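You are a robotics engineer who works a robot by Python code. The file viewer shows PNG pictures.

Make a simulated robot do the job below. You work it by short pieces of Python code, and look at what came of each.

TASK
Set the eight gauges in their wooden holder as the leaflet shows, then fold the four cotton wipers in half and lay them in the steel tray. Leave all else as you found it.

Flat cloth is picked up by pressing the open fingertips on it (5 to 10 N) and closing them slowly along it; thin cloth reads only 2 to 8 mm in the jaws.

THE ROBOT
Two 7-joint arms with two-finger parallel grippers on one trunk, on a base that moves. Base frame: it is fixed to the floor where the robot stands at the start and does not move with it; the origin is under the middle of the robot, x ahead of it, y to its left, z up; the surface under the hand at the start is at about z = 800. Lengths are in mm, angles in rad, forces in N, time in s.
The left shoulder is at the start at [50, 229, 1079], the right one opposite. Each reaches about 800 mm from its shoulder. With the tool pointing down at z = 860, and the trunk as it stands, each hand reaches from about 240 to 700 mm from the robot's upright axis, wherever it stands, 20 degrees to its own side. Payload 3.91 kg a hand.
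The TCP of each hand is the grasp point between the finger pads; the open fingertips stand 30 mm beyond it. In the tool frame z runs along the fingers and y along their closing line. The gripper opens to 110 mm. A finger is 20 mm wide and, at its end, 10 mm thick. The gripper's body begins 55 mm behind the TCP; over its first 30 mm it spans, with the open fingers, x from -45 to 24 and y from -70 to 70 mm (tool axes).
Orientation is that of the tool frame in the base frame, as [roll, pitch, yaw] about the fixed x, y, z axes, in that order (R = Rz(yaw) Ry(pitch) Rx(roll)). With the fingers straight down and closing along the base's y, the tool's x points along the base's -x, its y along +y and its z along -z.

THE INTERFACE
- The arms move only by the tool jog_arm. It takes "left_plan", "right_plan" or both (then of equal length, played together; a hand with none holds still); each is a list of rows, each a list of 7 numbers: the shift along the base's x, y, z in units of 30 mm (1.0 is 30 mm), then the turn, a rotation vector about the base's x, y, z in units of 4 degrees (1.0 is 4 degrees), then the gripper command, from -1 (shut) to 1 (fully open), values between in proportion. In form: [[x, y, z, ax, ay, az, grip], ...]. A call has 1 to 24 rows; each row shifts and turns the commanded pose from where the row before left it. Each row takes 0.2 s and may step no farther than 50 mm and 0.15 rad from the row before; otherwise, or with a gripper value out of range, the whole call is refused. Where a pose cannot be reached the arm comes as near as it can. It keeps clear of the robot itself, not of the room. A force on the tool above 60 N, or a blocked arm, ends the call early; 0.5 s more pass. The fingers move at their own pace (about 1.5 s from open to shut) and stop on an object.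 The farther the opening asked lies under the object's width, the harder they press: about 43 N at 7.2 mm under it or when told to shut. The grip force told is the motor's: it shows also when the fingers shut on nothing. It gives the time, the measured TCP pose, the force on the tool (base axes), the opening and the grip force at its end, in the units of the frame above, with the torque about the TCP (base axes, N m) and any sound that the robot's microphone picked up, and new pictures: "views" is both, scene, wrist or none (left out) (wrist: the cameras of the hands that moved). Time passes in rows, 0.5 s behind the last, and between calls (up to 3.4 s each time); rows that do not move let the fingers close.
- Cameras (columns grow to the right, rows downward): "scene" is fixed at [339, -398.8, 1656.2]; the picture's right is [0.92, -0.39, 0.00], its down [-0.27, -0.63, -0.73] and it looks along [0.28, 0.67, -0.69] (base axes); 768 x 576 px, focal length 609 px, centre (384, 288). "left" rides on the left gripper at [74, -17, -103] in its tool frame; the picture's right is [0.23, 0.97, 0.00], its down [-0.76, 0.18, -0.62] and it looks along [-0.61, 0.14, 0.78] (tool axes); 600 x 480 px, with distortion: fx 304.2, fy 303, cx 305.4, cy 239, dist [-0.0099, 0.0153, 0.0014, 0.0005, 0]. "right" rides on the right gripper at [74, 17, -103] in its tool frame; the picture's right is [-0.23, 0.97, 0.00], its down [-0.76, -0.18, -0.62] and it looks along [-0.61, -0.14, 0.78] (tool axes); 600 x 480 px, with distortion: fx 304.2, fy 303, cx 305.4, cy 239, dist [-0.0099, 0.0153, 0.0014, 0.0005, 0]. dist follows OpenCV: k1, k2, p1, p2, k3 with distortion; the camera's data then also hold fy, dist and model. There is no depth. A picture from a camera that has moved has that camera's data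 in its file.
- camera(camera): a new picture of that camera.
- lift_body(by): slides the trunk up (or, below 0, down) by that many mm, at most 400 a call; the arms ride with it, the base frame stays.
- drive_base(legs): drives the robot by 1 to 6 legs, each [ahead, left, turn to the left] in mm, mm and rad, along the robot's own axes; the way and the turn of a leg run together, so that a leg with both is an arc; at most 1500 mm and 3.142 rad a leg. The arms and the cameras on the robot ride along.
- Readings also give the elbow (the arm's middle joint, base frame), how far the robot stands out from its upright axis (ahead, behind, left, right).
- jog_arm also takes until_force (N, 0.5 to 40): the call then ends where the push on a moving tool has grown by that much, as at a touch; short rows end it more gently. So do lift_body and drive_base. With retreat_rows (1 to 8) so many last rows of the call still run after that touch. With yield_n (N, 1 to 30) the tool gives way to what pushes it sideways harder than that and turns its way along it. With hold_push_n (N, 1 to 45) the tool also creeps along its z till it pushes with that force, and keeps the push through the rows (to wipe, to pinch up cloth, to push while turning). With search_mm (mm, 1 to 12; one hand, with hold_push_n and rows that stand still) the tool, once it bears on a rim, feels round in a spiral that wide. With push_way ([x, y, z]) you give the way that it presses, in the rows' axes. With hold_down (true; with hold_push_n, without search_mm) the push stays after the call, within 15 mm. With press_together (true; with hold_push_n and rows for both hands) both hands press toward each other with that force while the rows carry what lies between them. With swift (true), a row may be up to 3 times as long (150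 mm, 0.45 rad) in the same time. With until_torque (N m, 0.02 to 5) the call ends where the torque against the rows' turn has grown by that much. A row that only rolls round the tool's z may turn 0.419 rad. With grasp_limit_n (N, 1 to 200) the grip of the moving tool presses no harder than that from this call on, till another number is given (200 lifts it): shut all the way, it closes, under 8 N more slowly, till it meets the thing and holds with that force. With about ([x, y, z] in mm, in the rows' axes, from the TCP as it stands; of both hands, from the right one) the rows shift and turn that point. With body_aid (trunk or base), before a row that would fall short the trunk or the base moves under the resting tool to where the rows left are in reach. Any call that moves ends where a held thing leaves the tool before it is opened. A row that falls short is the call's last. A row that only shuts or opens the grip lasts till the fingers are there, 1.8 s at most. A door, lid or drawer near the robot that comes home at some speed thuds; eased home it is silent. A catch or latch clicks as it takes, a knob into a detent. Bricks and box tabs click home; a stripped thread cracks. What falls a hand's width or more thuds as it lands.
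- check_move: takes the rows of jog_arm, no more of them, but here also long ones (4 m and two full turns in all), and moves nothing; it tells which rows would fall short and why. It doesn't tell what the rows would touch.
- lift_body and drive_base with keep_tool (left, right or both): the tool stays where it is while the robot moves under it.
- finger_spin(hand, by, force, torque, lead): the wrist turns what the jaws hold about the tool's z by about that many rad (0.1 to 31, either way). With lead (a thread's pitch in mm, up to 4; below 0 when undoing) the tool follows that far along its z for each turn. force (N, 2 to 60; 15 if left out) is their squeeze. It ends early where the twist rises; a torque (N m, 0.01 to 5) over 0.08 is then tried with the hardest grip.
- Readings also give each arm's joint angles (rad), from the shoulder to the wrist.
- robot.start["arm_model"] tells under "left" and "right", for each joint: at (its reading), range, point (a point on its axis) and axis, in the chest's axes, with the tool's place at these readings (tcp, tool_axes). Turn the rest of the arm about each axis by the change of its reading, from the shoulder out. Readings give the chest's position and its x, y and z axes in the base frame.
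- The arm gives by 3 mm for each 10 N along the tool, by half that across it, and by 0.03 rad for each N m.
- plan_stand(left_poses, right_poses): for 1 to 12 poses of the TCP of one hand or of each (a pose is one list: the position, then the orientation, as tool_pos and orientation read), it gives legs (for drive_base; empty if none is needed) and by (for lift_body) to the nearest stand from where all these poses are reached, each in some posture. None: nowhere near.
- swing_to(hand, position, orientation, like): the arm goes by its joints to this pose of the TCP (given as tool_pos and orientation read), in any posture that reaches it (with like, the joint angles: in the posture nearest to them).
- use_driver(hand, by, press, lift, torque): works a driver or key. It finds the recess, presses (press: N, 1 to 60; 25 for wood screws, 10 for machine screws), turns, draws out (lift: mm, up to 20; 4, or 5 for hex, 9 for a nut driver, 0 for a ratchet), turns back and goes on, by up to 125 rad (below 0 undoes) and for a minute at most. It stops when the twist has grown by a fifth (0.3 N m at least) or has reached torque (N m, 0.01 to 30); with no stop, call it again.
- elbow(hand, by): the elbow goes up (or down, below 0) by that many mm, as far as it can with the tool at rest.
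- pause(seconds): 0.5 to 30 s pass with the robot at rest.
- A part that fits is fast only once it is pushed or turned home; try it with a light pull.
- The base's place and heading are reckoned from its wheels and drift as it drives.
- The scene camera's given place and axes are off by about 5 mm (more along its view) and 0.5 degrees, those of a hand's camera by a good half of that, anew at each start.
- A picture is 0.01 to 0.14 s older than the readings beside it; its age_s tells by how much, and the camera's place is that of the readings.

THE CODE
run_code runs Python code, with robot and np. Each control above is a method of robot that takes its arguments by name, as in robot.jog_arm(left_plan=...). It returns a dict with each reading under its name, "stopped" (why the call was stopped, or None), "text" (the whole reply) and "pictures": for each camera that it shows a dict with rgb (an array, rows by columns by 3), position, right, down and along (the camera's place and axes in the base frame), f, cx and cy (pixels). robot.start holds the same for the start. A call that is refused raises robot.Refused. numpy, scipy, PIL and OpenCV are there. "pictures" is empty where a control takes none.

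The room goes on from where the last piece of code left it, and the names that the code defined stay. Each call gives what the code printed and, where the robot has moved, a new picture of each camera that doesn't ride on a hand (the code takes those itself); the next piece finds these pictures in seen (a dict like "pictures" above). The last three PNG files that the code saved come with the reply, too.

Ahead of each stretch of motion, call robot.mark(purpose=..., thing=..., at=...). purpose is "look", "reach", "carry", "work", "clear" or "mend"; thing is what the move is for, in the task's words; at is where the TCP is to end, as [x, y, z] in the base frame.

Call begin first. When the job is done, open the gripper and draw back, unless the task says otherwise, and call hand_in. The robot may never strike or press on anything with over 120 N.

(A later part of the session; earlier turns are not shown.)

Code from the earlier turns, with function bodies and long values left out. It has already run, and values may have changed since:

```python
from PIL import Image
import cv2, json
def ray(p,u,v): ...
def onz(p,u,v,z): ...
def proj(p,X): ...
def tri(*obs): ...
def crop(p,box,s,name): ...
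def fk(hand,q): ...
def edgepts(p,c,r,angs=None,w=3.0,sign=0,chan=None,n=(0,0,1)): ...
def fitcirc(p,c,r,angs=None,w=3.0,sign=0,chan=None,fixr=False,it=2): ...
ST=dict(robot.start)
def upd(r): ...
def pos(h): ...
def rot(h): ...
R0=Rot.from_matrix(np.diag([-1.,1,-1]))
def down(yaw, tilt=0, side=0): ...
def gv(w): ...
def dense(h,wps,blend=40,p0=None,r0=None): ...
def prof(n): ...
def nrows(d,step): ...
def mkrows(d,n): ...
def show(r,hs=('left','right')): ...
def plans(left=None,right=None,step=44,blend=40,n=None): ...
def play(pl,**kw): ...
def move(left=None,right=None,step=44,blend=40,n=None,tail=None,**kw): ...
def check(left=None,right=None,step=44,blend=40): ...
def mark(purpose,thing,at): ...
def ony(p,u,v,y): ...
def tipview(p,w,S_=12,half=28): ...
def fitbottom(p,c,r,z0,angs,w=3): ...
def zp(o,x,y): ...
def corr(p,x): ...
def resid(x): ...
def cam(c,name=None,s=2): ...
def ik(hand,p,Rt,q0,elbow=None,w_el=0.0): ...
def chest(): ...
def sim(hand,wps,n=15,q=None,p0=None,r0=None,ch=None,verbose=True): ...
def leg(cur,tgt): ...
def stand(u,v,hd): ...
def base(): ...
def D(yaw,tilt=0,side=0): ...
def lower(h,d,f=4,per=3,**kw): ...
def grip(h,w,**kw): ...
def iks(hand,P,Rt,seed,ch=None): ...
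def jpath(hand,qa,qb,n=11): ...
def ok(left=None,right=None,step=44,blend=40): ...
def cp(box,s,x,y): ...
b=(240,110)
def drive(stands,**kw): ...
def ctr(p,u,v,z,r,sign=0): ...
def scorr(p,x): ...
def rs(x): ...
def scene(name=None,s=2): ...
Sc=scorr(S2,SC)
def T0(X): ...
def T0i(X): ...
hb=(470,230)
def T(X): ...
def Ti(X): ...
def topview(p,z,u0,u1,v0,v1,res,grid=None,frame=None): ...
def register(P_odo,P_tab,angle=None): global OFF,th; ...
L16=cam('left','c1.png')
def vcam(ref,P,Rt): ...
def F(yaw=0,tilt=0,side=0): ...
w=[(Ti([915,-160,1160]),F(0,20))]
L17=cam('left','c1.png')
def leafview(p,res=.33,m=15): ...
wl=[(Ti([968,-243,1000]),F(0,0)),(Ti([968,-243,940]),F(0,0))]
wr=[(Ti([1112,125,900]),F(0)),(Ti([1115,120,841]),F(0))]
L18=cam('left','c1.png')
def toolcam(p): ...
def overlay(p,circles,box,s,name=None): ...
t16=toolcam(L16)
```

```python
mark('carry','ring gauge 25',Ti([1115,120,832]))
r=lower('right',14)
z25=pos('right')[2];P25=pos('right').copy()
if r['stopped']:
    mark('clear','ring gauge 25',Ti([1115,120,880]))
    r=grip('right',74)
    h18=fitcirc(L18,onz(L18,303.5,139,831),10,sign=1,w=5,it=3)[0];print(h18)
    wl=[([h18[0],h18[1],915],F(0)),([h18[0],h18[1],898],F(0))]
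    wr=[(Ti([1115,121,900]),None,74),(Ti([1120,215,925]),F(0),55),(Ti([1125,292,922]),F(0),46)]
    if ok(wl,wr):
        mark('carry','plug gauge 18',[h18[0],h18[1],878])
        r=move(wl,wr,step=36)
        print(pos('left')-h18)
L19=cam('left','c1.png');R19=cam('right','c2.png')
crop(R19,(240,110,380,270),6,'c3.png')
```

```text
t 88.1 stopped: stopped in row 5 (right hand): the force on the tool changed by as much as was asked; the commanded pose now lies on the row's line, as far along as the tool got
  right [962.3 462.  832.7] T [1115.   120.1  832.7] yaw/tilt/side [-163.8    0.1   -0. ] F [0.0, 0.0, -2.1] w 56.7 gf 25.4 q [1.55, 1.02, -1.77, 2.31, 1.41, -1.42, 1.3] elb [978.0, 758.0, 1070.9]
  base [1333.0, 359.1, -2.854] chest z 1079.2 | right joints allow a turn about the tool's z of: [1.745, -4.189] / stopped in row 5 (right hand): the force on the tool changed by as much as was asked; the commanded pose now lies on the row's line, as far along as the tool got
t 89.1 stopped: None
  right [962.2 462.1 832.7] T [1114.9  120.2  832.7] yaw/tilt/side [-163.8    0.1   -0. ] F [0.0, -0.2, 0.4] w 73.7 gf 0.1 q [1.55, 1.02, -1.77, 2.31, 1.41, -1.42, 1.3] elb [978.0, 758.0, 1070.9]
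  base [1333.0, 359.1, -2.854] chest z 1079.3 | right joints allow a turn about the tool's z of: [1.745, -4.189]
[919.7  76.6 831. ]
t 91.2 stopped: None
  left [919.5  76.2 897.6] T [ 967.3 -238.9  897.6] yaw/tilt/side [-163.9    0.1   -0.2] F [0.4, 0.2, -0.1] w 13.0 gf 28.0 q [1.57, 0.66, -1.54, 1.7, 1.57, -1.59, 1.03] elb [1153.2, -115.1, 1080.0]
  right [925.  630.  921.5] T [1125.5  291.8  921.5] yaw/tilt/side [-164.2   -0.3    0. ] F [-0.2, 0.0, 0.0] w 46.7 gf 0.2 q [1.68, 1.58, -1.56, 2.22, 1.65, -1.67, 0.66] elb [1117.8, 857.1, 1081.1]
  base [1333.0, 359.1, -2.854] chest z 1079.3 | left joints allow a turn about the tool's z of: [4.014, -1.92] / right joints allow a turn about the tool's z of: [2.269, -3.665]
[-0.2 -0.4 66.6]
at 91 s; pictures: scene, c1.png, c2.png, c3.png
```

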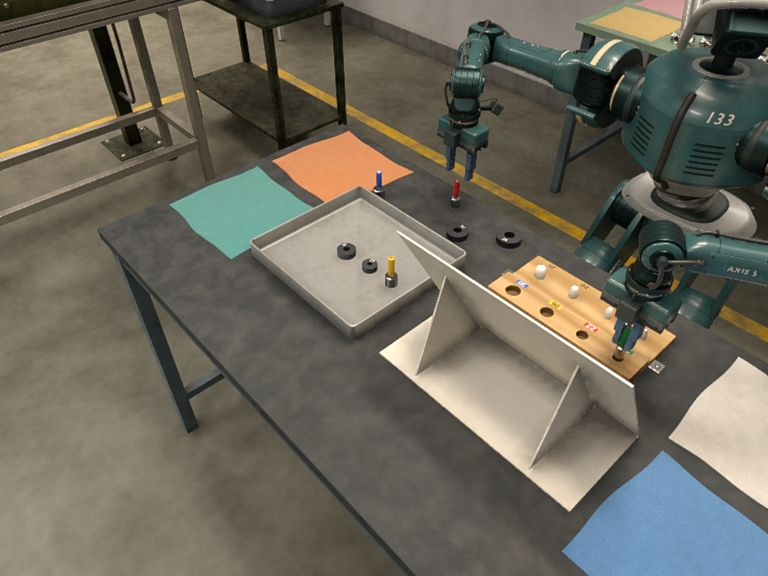

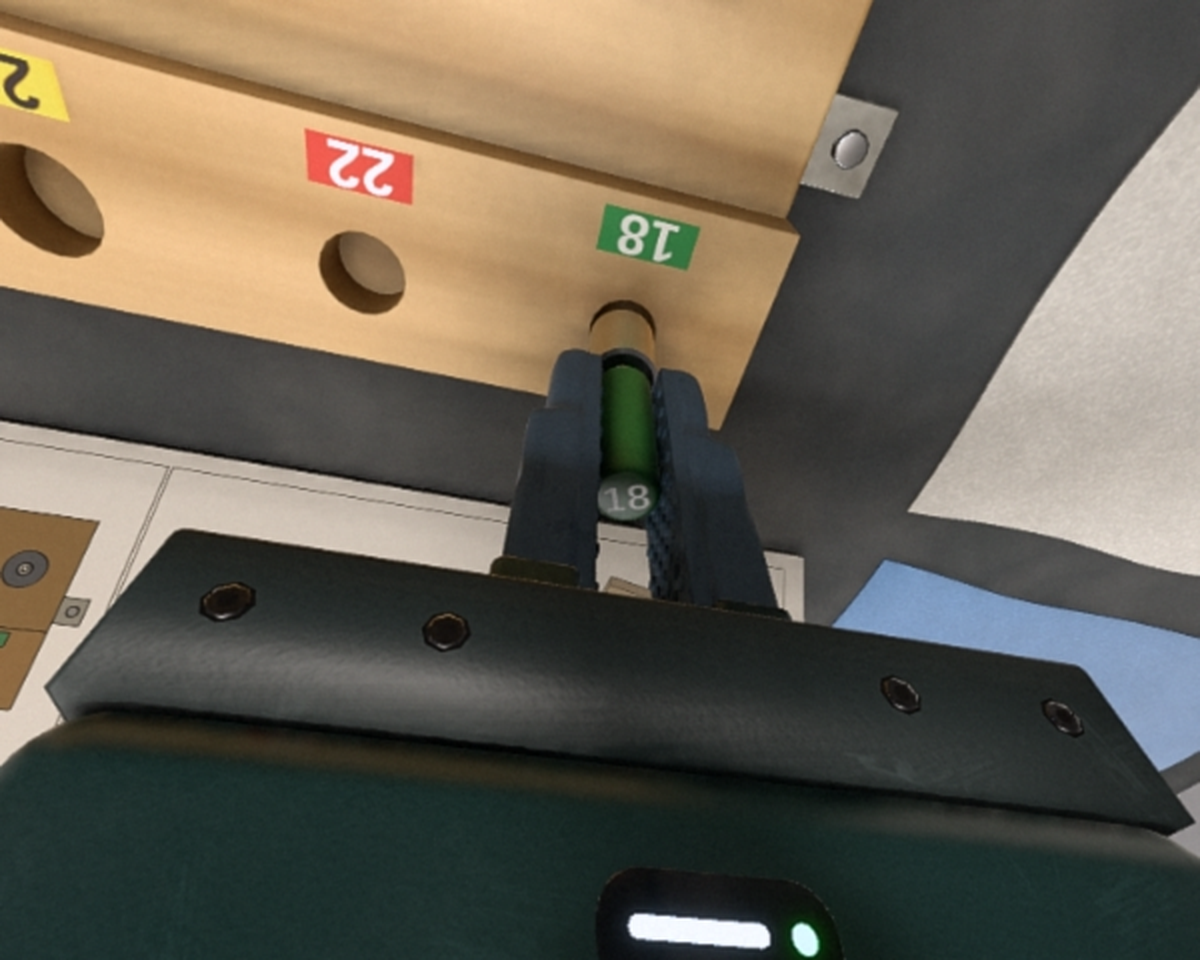

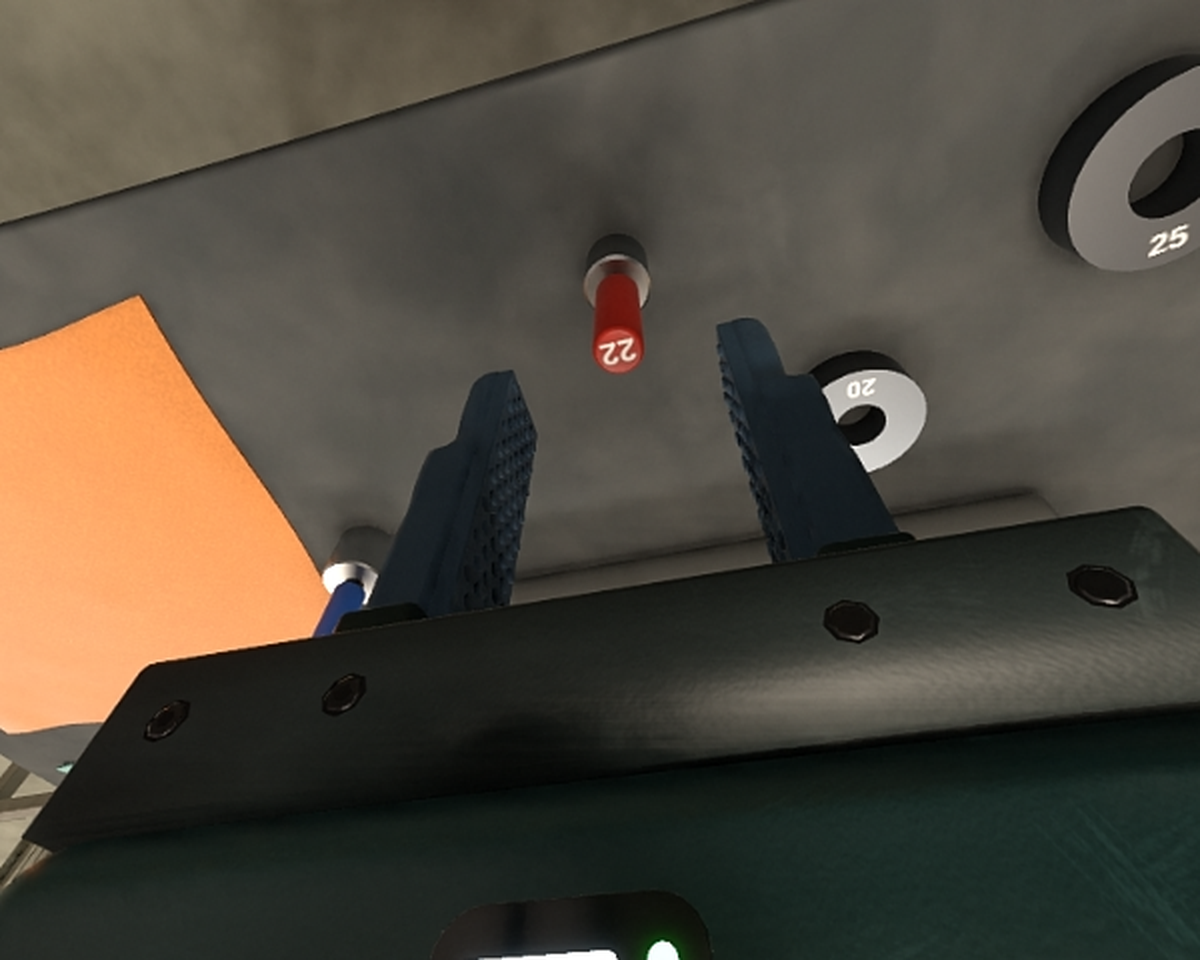

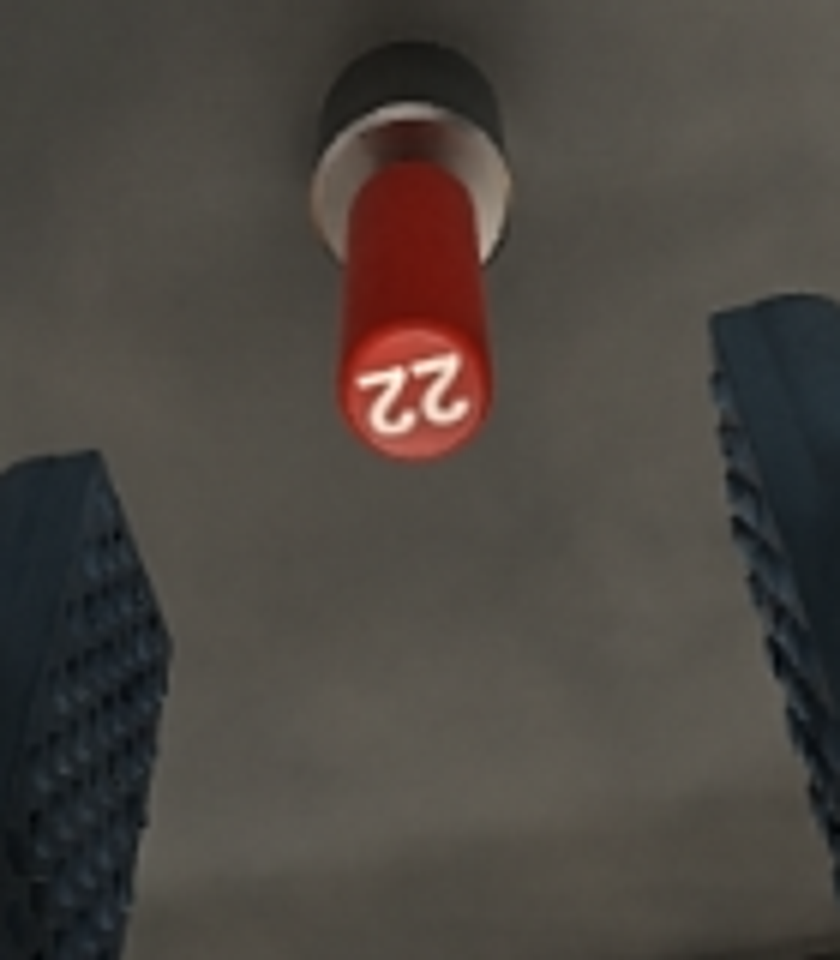

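```python
r=lower('left',28,f=5,per=3)
L20=cam('left','c1.png')
print('red',onz(R19,*cp(b,6,415,392),872),onz(R19,*cp(b,6,412,200),824))
```

```text
t 93.8 stopped: stopped in row 10 (left hand): the force on the tool changed by as much as was asked; the commanded pose now lies on the row's line, as far along as the tool got
  left [919.5  76.5 876.5] T [ 967.3 -238.6  876.5] yaw/tilt/side [-163.9    0.1   -0.2] F [0.2, -0.3, 1.0] w 13.0 gf 28.0 q [1.53, 0.66, -1.56, 1.7, 1.54, -1.56, 1.03] elb [1153.0, -114.9, 1068.9]
  base [1333.0, 359.1, -2.854] chest z 1079.3 | left joints allow a turn about the tool's z of: [4.014, -1.92] / stopped in row 10 (left hand): the force on the tool changed by as much as was asked; the commanded pose now lies on the row's line, as far along as the tool got
red [924.8 631.3 872. ] [924.1 631.3 824. ]
at 94 s; pictures: scene, c1.png
```

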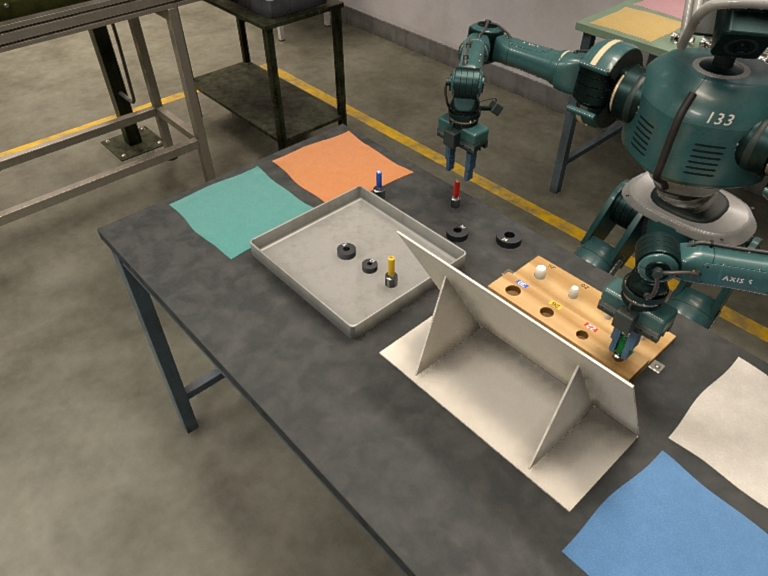

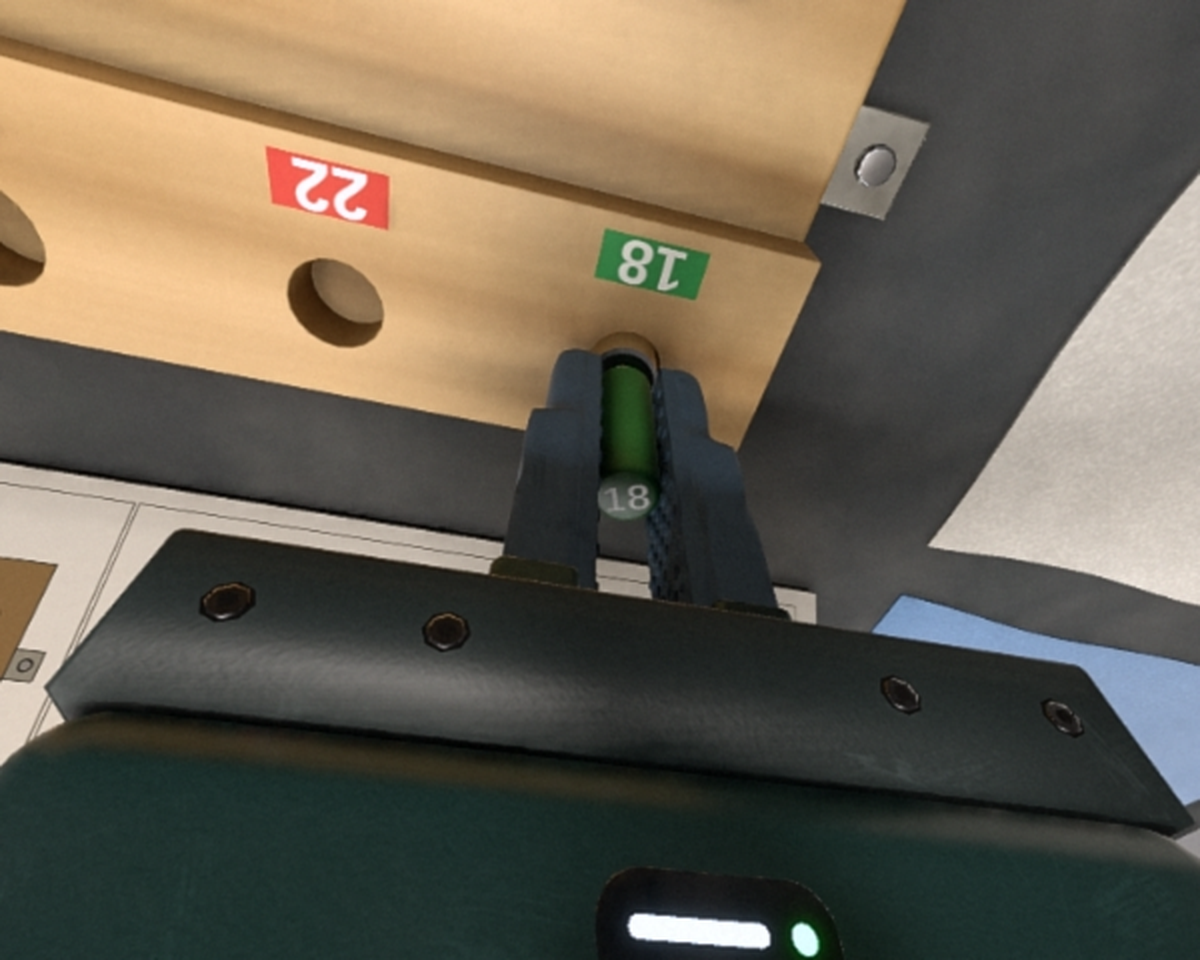

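```python
mark('clear','plug gauge 18',Ti([967,-239,930]))
r=grip('left',40)
pl_=T(pos('left'))
wl=[(Ti([pl_[0],pl_[1],945]),None,42),(Ti([1020,-500,1020]),F(0),70)]
wr=[([924.6,631.3,900],F(0),42),([924.6,631.3,864],None,32)]
if ok(wl,wr):
    mark('reach','plug gauge 22',[924.6,631.3,864])
    pl=plans(wl,None);n=len(pl['left_plan'])
    pr=plans(None,wr,step=20)['right_plan'];pr+= [[0]*6+[-1]]*(n-len(pr))
    r=play({'left_plan':pl['left_plan'],'right_plan':pr})
R20=cam('right','c2.png');L21=cam('left','c1.png')
```

```text
t 94.5 stopped: None
  left [919.5  76.5 876.5] T [ 967.3 -238.6  876.5] yaw/tilt/side [-163.9    0.1   -0.2] F [0.3, 0.1, 0.5] w 40.0 gf 0.0 q [1.53, 0.66, -1.56, 1.7, 1.54, -1.56, 1.03] elb [1153.0, -114.9, 1068.9]
  base [1333.0, 359.1, -2.854] chest z 1079.3 | left joints allow a turn about the tool's z of: [4.014, -1.92]
t 97.1 stopped: None
  left [1043.  -160.6 1020.1] T [1020.5 -500.6 1020.1] yaw/tilt/side [-164.1   -0.    -0.2] F [0.4, 0.0, 0.4] w 68.6 gf 0.0 q [1.73, 1.25, -1.36, 1.67, 1.66, -1.93, 0.43] elb [1323.0, -183.9, 1103.2]
  right [924.7 631.4 863.8] T [1125.6  293.3  863.8] yaw/tilt/side [-163.9    0.1   -0. ] F [-0.1, 0.0, 0.2] w 13.2 gf 27.6 q [1.55, 1.59, -1.65, 2.23, 1.51, -1.49, 0.64] elb [1120.8, 858.0, 1079.1]
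  base [1333.0, 359.1, -2.854] chest z 1080.4 | left joints allow a turn about the tool's z of: [3.316, -2.443] / right joints allow a turn about the tool's z of: [2.269, -3.665]
at 97 s; pictures: scene, c2.png, c1.png
```

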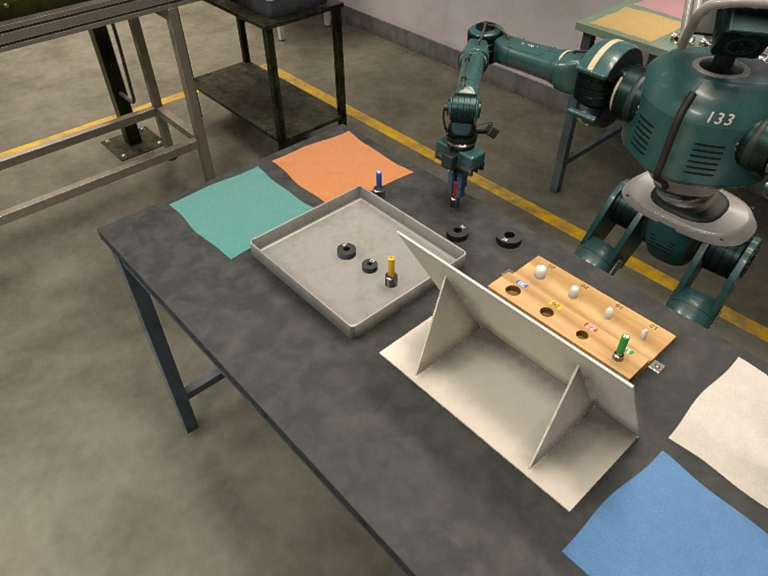

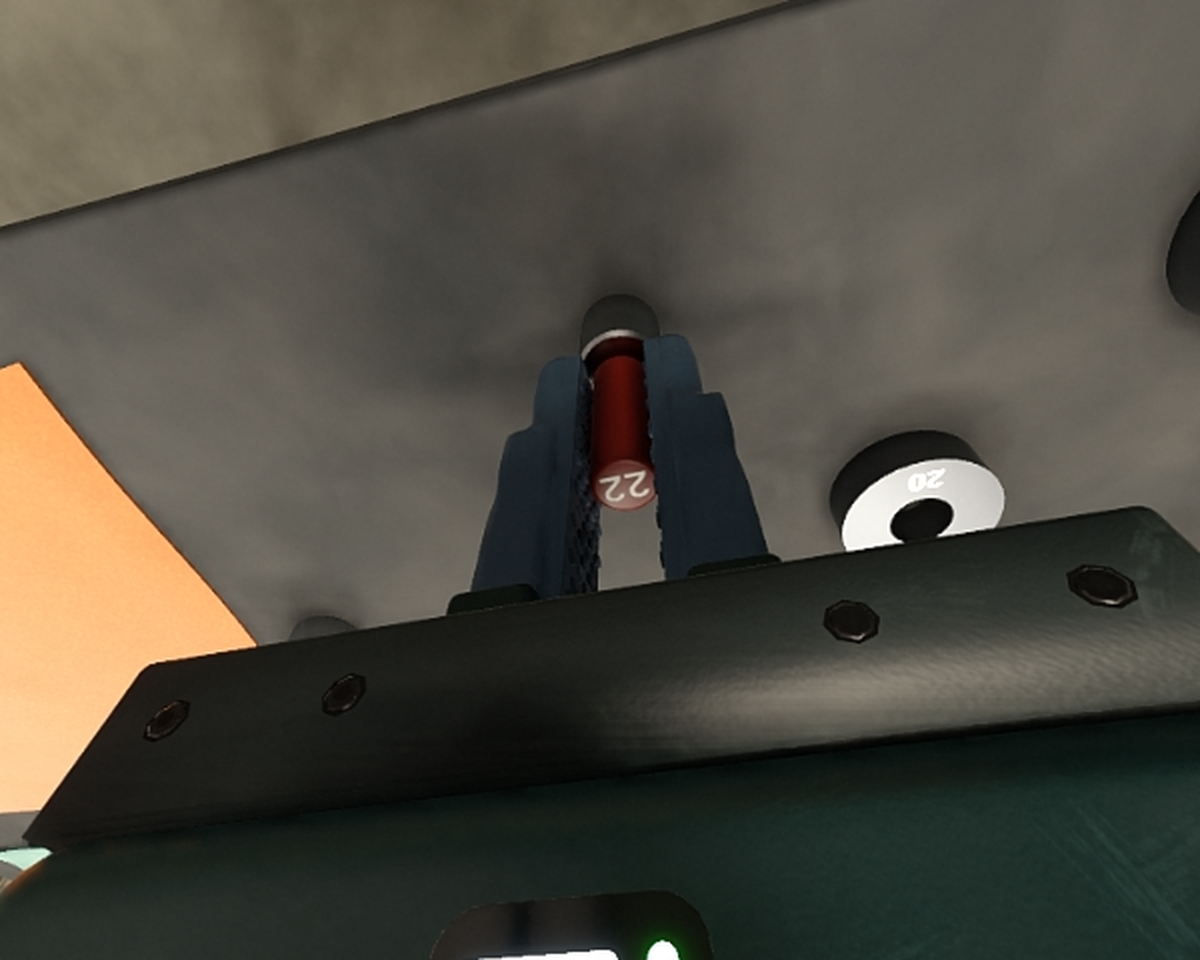

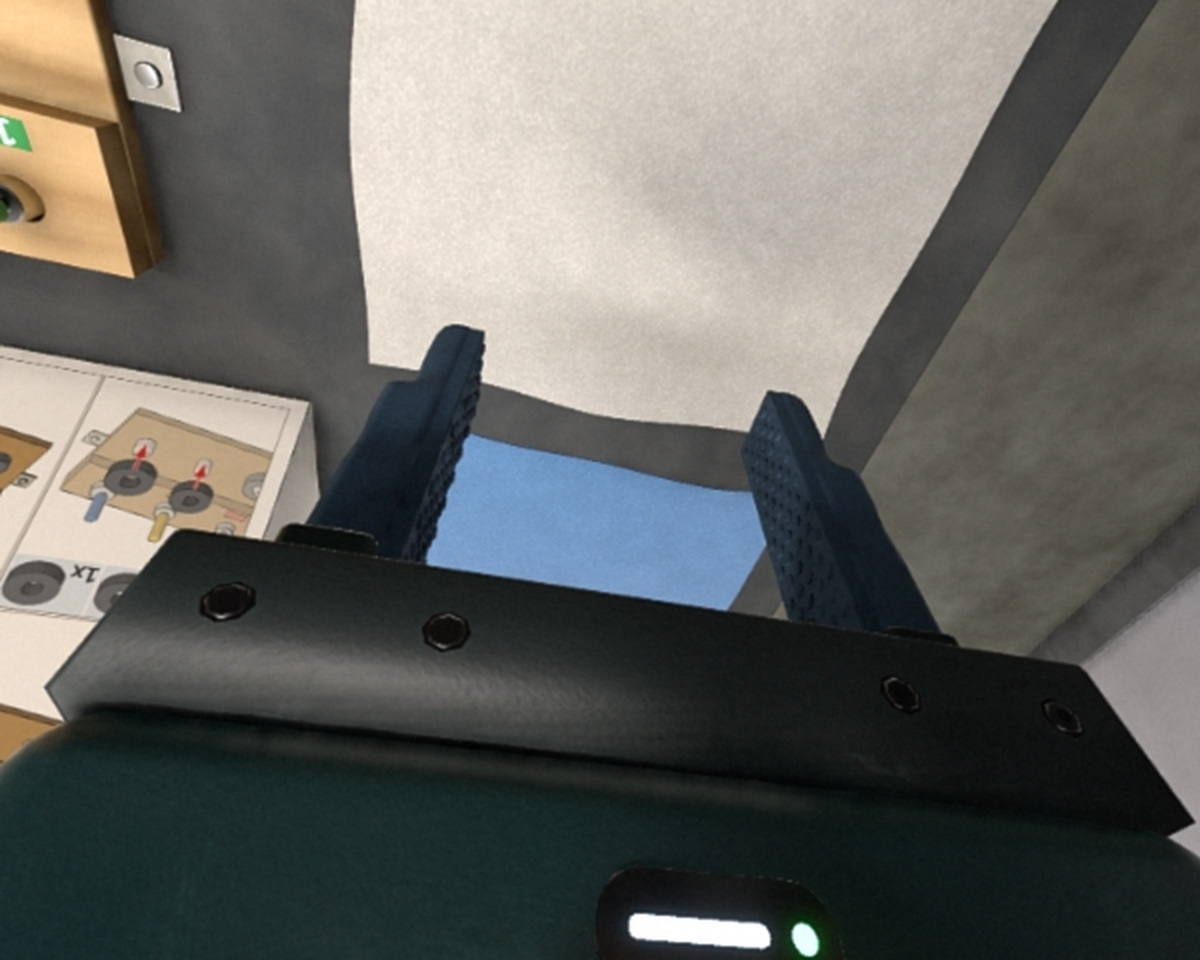

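```python
def hover(h,w,purpose,thing,at=None,**kw):
    if not ok(**{h:w}): return None
    mark(purpose,thing,w[-1][0] if at is None else at)
    r=move(**{h:w},**kw)
    e=np.linalg.norm(pos(h)-w[-1][0])
    if e>3: print('SHORT BY',e);return None
    return cam(h,'c1.png')
p=T(pos('right'))
R21=hover('right',[(Ti([p[0]-3,p[1]-3,935]),),(Ti([975,-120,945]),F(0)),(Ti([968,-163,940]),F(0))],'carry','plug gauge 22',Ti([968,-163,876]))
if R21:
    for z in (828,831,834):
        H=[fitcirc(R21,Ti([968,v,z]),r_,sign=1,w=9,it=3) for v,r_ in((-163,11.7),(-84,13.7),(-3,15.7))]
        print(z,[(T(h[0])[:2].round(1).tolist(),h[1:3]) for h in H],np.linalg.norm(H[0][0]-H[1][0]))
    t=toolcam(R20)
    overlay(t,[([0,0,-61.5],11),([0,0,-41],11),([0,0,7],7)],(270,135,360,265),8,'c2.png')
```

```text
t 100.5 stopped: None
  right [899.7 149.6 940.8] T [ 968.5 -162.9  940.8] yaw/tilt/side [-163.9   -0.    -0. ] F [0.0, 0.2, -0.8] w 13.2 gf 27.7 q [1.69, -0.04, -1.56, 1.19, 1.68, -1.62, 1.24] elb [935.1, 448.1, 1115.0]
  base [1333.0, 359.1, -2.854] chest z 1079.5 | right joints allow a turn about the tool's z of: [1.745, -4.189]
828 [([971.6, -168.4], (11.59, 0.06)), ([971.4, -89.5], (13.52, 0.07)), ([971.3, -8.8], (15.44, 0.07))] 78.969911599846
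831 [([972.6, -168.5], (11.43, 0.05)), ([972.4, -90.7], (13.33, 0.07)), ([972.3, -11.2], (15.21, 0.06))] 77.84307388387973
834 [([969.3, -164.7], (12.68, 0.56)), ([965.8, -82.6], (11.03, 0.45)), ([963.9, 0.6], (15.13, 0.41))] 82.24478084125606
at 100 s; pictures: scene, c1.png, c2.png
```

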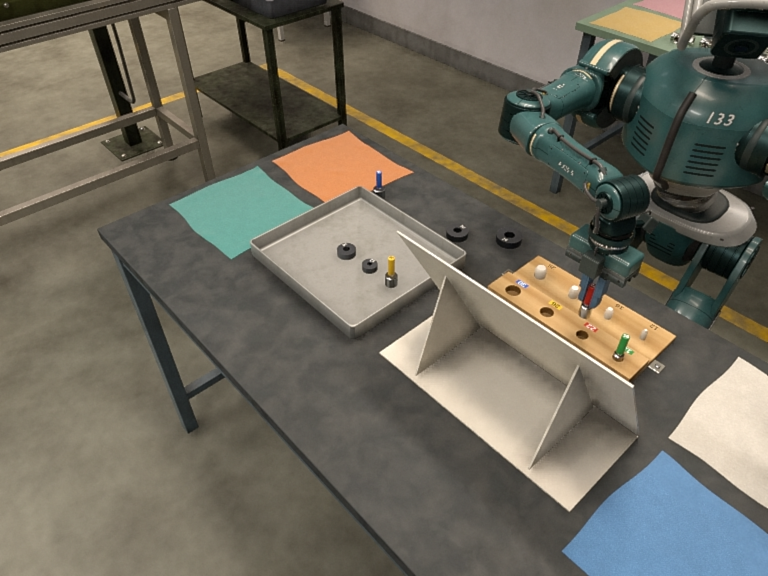

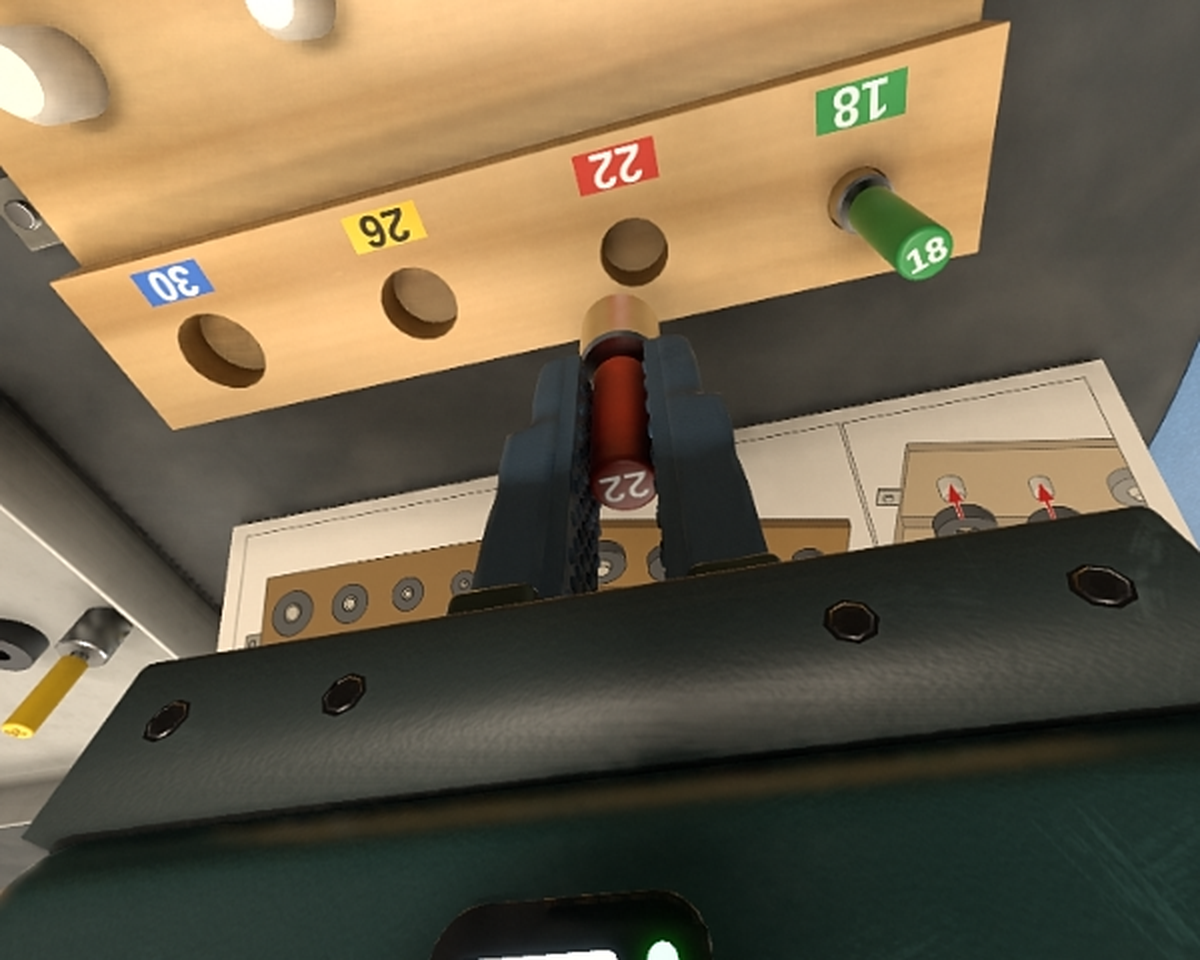

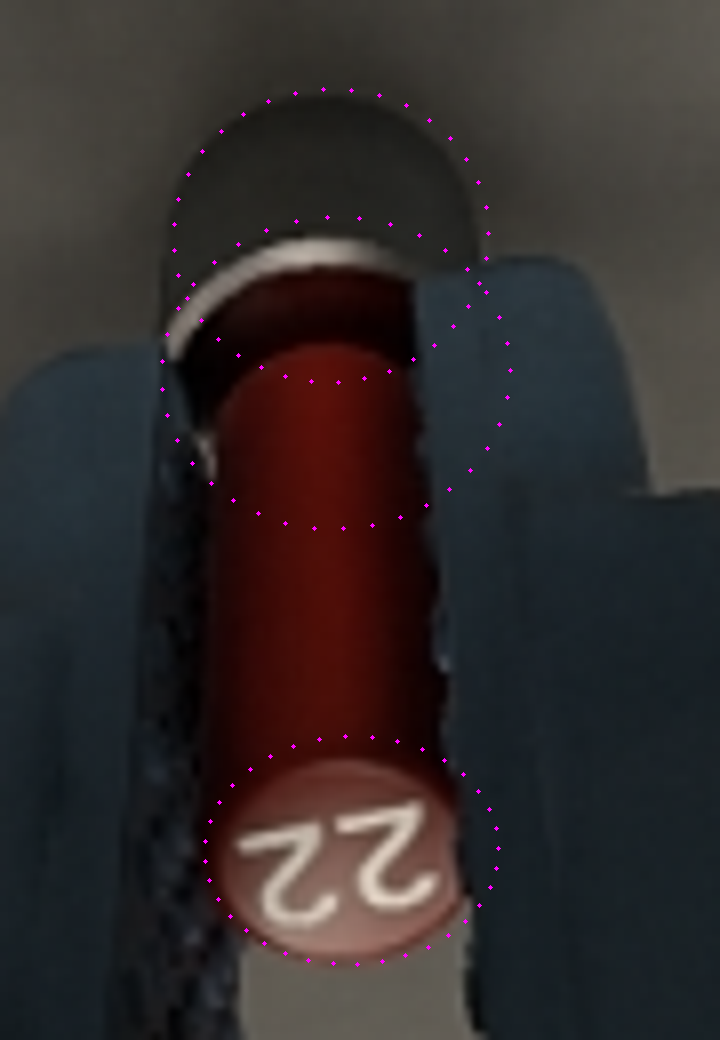

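```python
def settool(hc,off,Rt):
    # TCP position that puts a held point (off, in the toolcam frame) on hc
    return np.array(hc,float)-(Rt*R0.inv()).apply(off)
h22=fitcirc(R21,Ti([971.5,-168.4,827.5]),11.6,sign=1,w=3)[0]
g=settool(h22,[0.2,-0.6,-66.5],F(0));print(T(g))
r=move(None,[(g+[0,0,18],F(0)),(g,F(0))],step=22)
R22=cam('right');overlay(R22,[(h22,11.6)],(270,120,360,220),8,'c2.png');print(pos('right')-g)
r=lower('right',28,f=5)
R23=cam('right','c1.png')
```

```text
[ 971.6 -169.   894. ]
t 101.8 stopped: None
  right [904.5 144.4 894. ] T [ 971.7 -169.2  894. ] yaw/tilt/side [-164.    -0.     0.1] F [0.1, -0.1, -0.7] w 13.2 gf 27.5 q [1.6, -0.05, -1.6, 1.2, 1.61, -1.55, 1.25] elb [935.0, 442.8, 1088.8]
  base [1333.0, 359.1, -2.854] chest z 1079.5 | right joints allow a turn about the tool's z of: [1.745, -4.189]
[ 0.1 -0.2  0. ]
t 104.1 stopped: stopped in row 9 (right hand): the force on the tool changed by as much as was asked; the commanded pose now lies on the row's line, as far along as the tool got
  right [904.7 144.  875.4] T [ 971.8 -169.6  875.4] yaw/tilt/side [-163.9   -0.     0.1] F [-0.2, 0.3, 0.5] w 13.2 gf 27.8 q [1.58, -0.05, -1.63, 1.2, 1.6, -1.52, 1.26] elb [935.0, 442.8, 1081.0]
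  base [1333.0, 359.1, -2.854] chest z 1079.8 | right joints allow a turn about the tool's z of: [1.745, -4.189] / stopped in row 9 (right hand): the force on the tool changed by as much as was asked; the commanded pose now lies on the row's line, as far along as the tool got
at 104 s; pictures: scene, c2.png, c1.png
```

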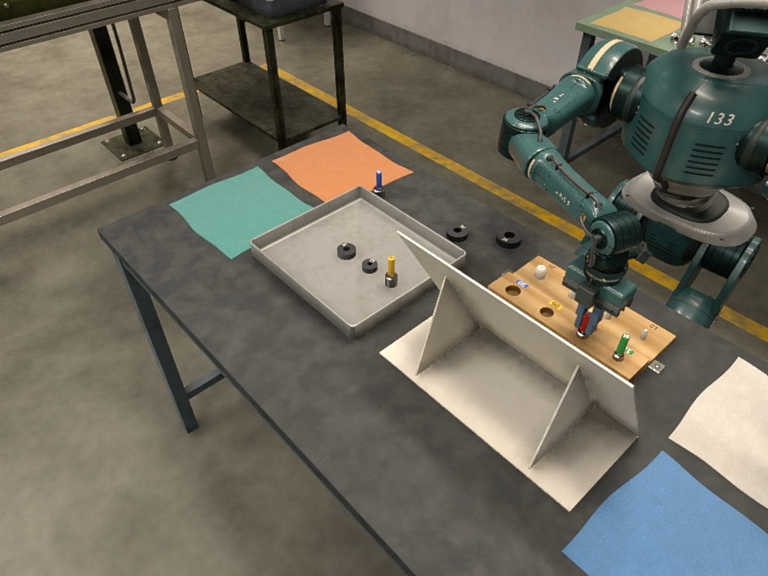

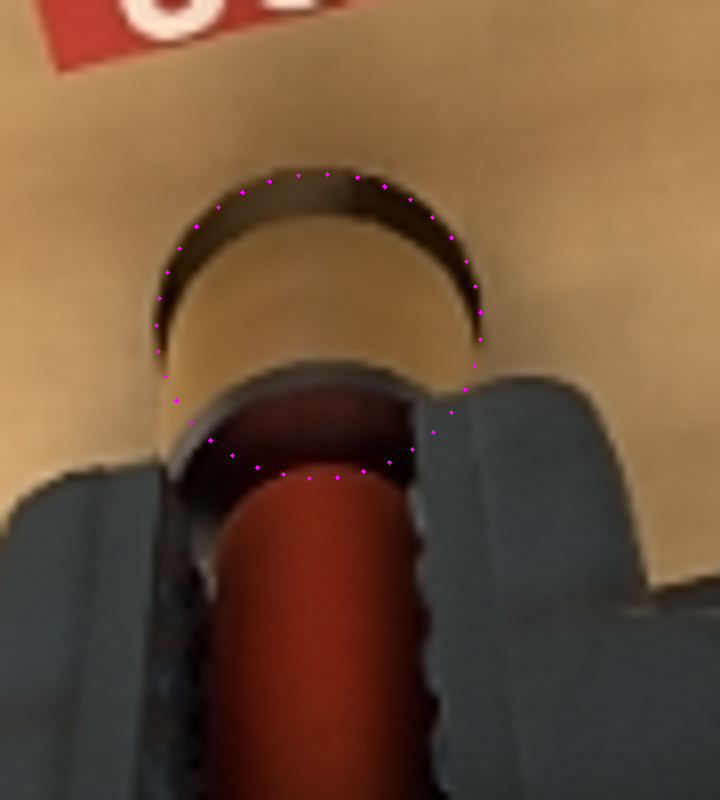

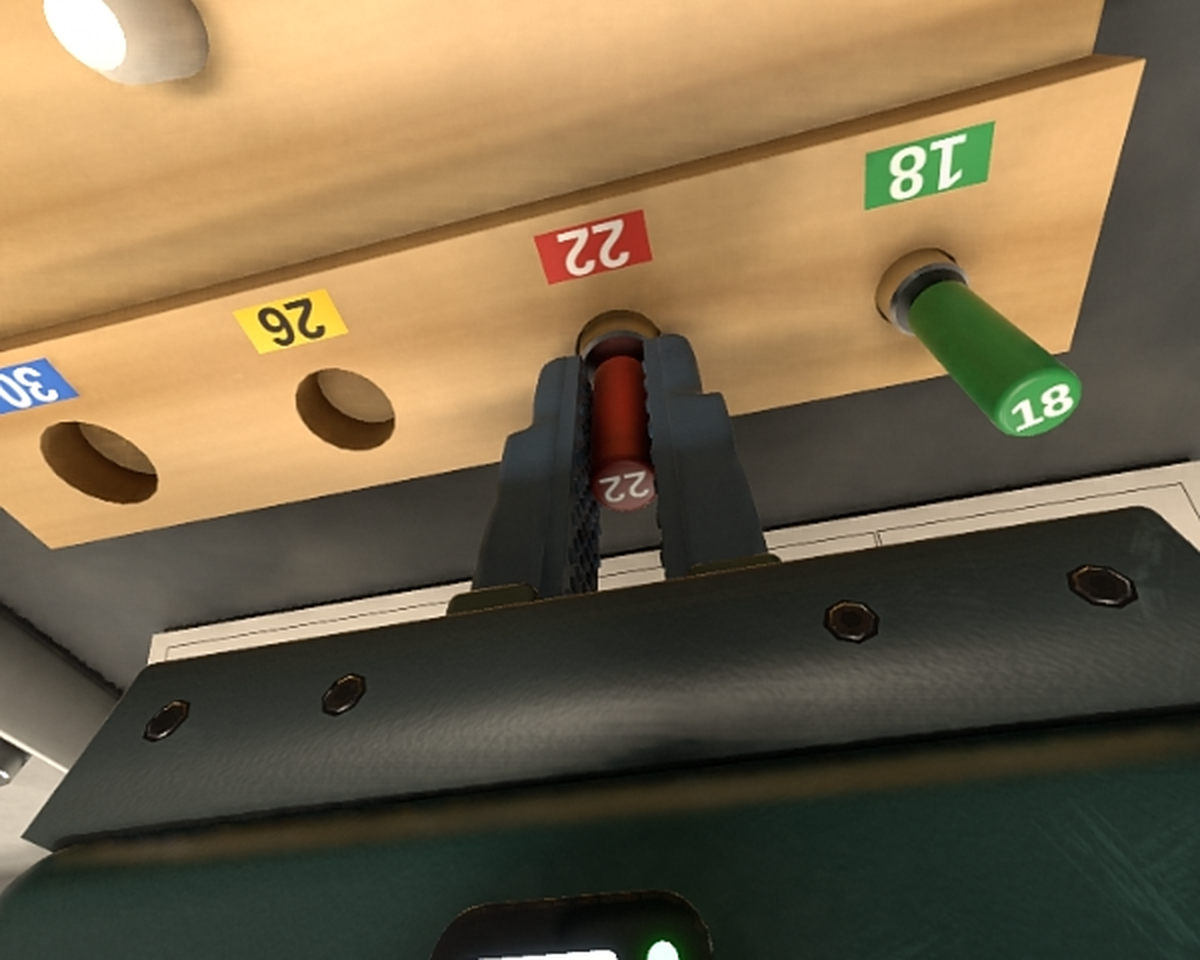

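```python
mark('clear','plug gauge 22',Ti([972,-169,940]))
r=grip('right',40)
p=T(pos('right'))
R24=hover('right',[(Ti([p[0],p[1],942]),None,40),(Ti([945,175,945]),F(0),44),(Ti([820,186,927]),F(0),44)],'reach','plug gauge 26',Ti([820,186,868]))
crop(R24,(240,110,380,270),6,'c2.png')
```

```text
t 104.8 stopped: None
  right [904.7 144.  875.4] T [ 971.8 -169.6  875.4] yaw/tilt/side [-163.9   -0.    -0. ] F [-0.2, -0.1, 0.1] w 40.2 gf 0.1 q [1.58, -0.05, -1.63, 1.2, 1.6, -1.52, 1.26] elb [935.0, 442.8, 1081.0]
  base [1333.0, 359.1, -2.854] chest z 1079.9 | right joints allow a turn about the tool's z of: [1.745, -4.189]
t 108.4 stopped: None
  right [659.6 444.2 927.2] T [819.1 186.6 927.2] yaw/tilt/side [-164.3   -0.2    0.1] F [-0.2, 0.1, 0.2] w 43.2 gf 0.0 q [1.64, 0.48, -1.57, 0.82, 1.59, -1.64, 0.35] elb [913.0, 603.9, 1097.0]
  base [1333.0, 359.1, -2.854] chest z 1078.3 | right joints allow a turn about the tool's z of: [2.618, -3.316]
at 108 s; pictures: scene, c1.png, c2.png
```

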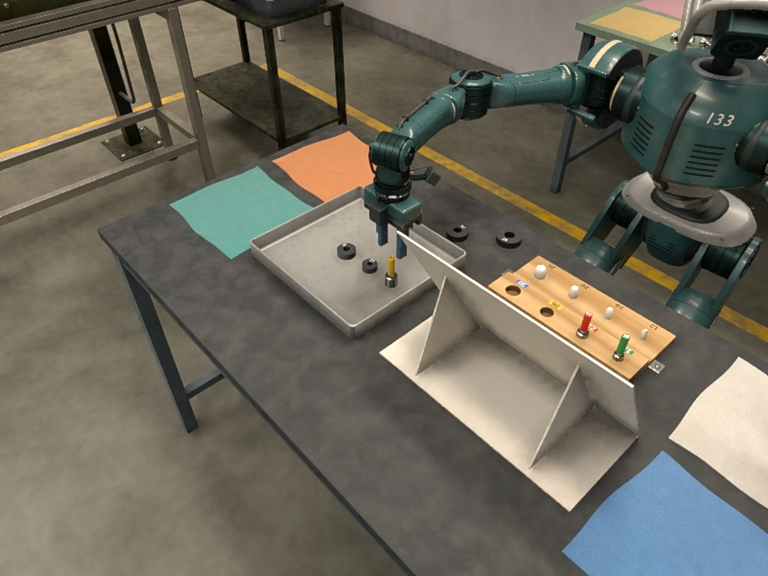

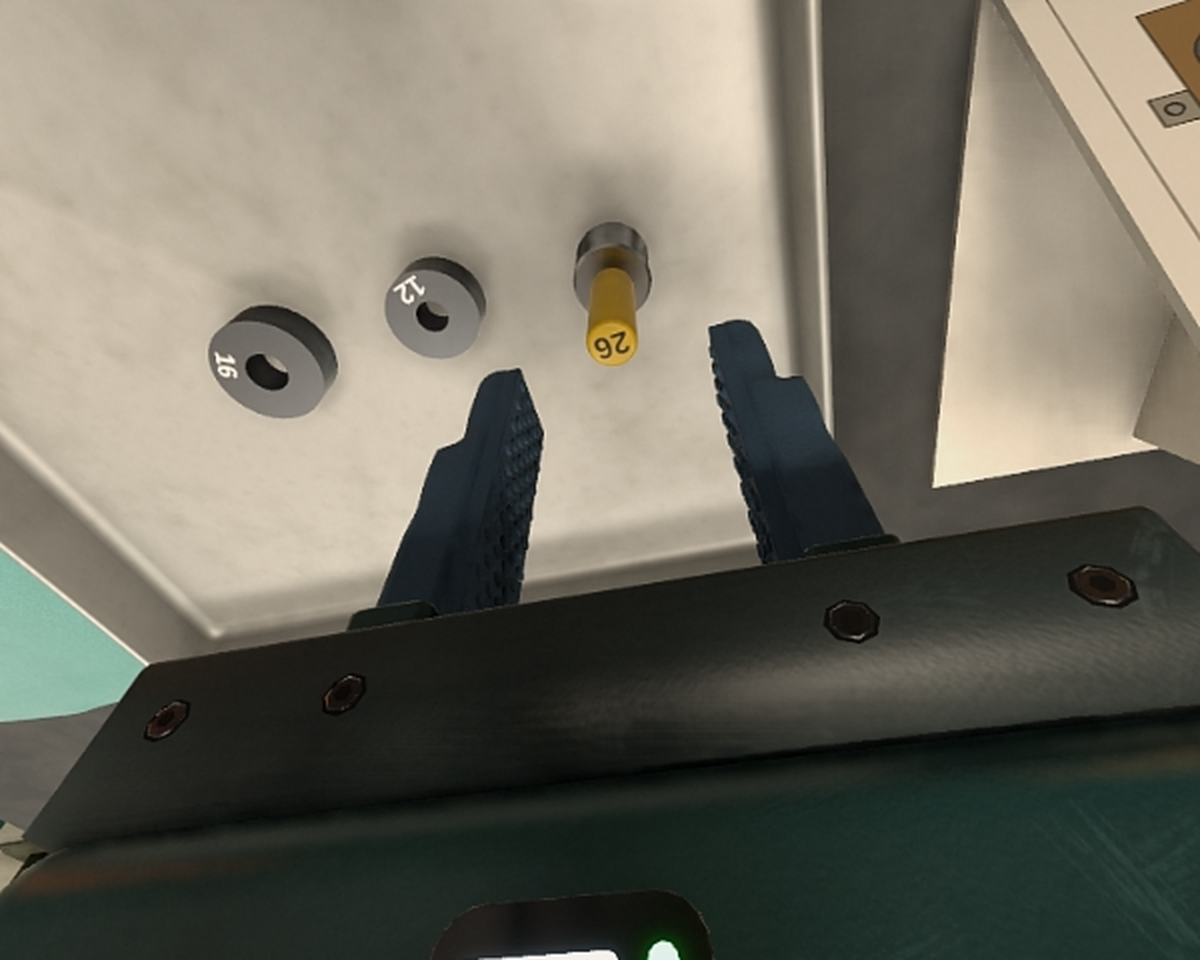

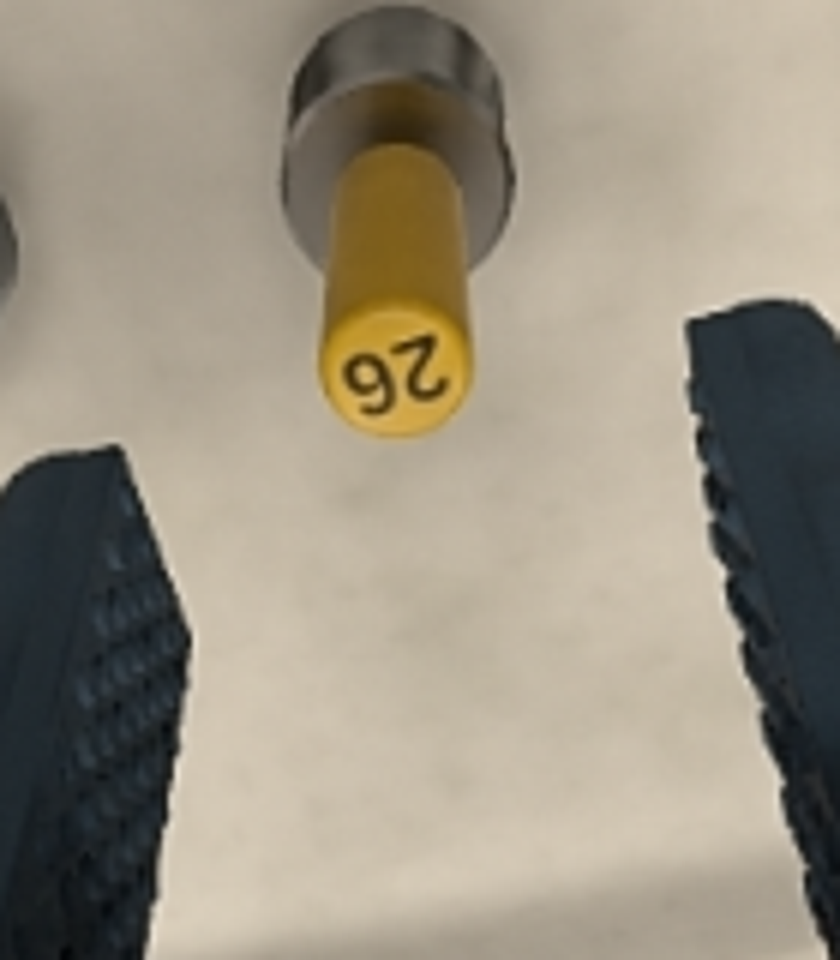

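```python
for z in (873,876,879): print(z,onz(R24,*cp(b,6,397,371),z),onz(R24,*cp(b,6,398,185),z-48))
g=onz(R24,*cp(b,6,397,371),876);g[2]=868;g=settool(g,[0,-.6,0],F(0))
r=move(None,[(g+[0,0,34],F(0),40),(g,F(0),32)],step=24,tail=[0])
R25=cam('right')
if 11<ST['right_grip_width']<16:
    p=T(pos('right'))
    R26=hover('right',[(Ti([p[0]+2,p[1],938]),),(Ti([950,170,945]),),(Ti([971,-89,940]),F(0))],'carry','plug gauge 26',Ti([971,-89,876]))
    print(fitcirc(R26,Ti([971,-89,828]),13.6,sign=1,w=7,it=3))
overlay(toolcam(R25),[([0,-.6,-61.5],13),([0,-.6,-40],13),([0,-.6,7],7)],(270,135,360,265),8,'c2.png');
```

```text
873 [659.2 447.1 873. ] [658.6 446.9 825. ]
876 [660.7 447.2 876. ] [659.7 447.  828. ]
879 [662.1 447.2 879. ] [660.8 447.  831. ]
t 110.6 stopped: None
  right [662.  446.6 867.8] T [822.1 188.2 867.8] yaw/tilt/side [-163.8    0.1   -0.2] F [0.1, 0.3, 0.1] w 13.5 gf 27.9 q [1.53, 0.5, -1.56, 0.86, 1.55, -1.54, 0.36] elb [914.1, 611.1, 1067.1]
  base [1333.0, 359.1, -2.854] chest z 1078.3 | right joints allow a turn about the tool's z of: [2.618, -3.316]
t 113.8 stopped: None
  right [882.1 221.  939.3] T [971.3 -89.4 939.3] yaw/tilt/side [-164.3    0.1    0.1] F [-0.2, 0.1, -1.1] w 13.5 gf 27.1 q [1.66, 0.2, -1.53, 1.44, 1.65, -1.64, 1.25] elb [914.9, 519.0, 1108.1]
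  base [1333.0, 359.1, -2.854] chest z 1079.8 | right joints allow a turn about the tool's z of: [1.745, -4.189]
(array([882. , 221.9, 828. ]), 13.53, 0.09, 71)
at 114 s; pictures: scene, c1.png, c2.png
```

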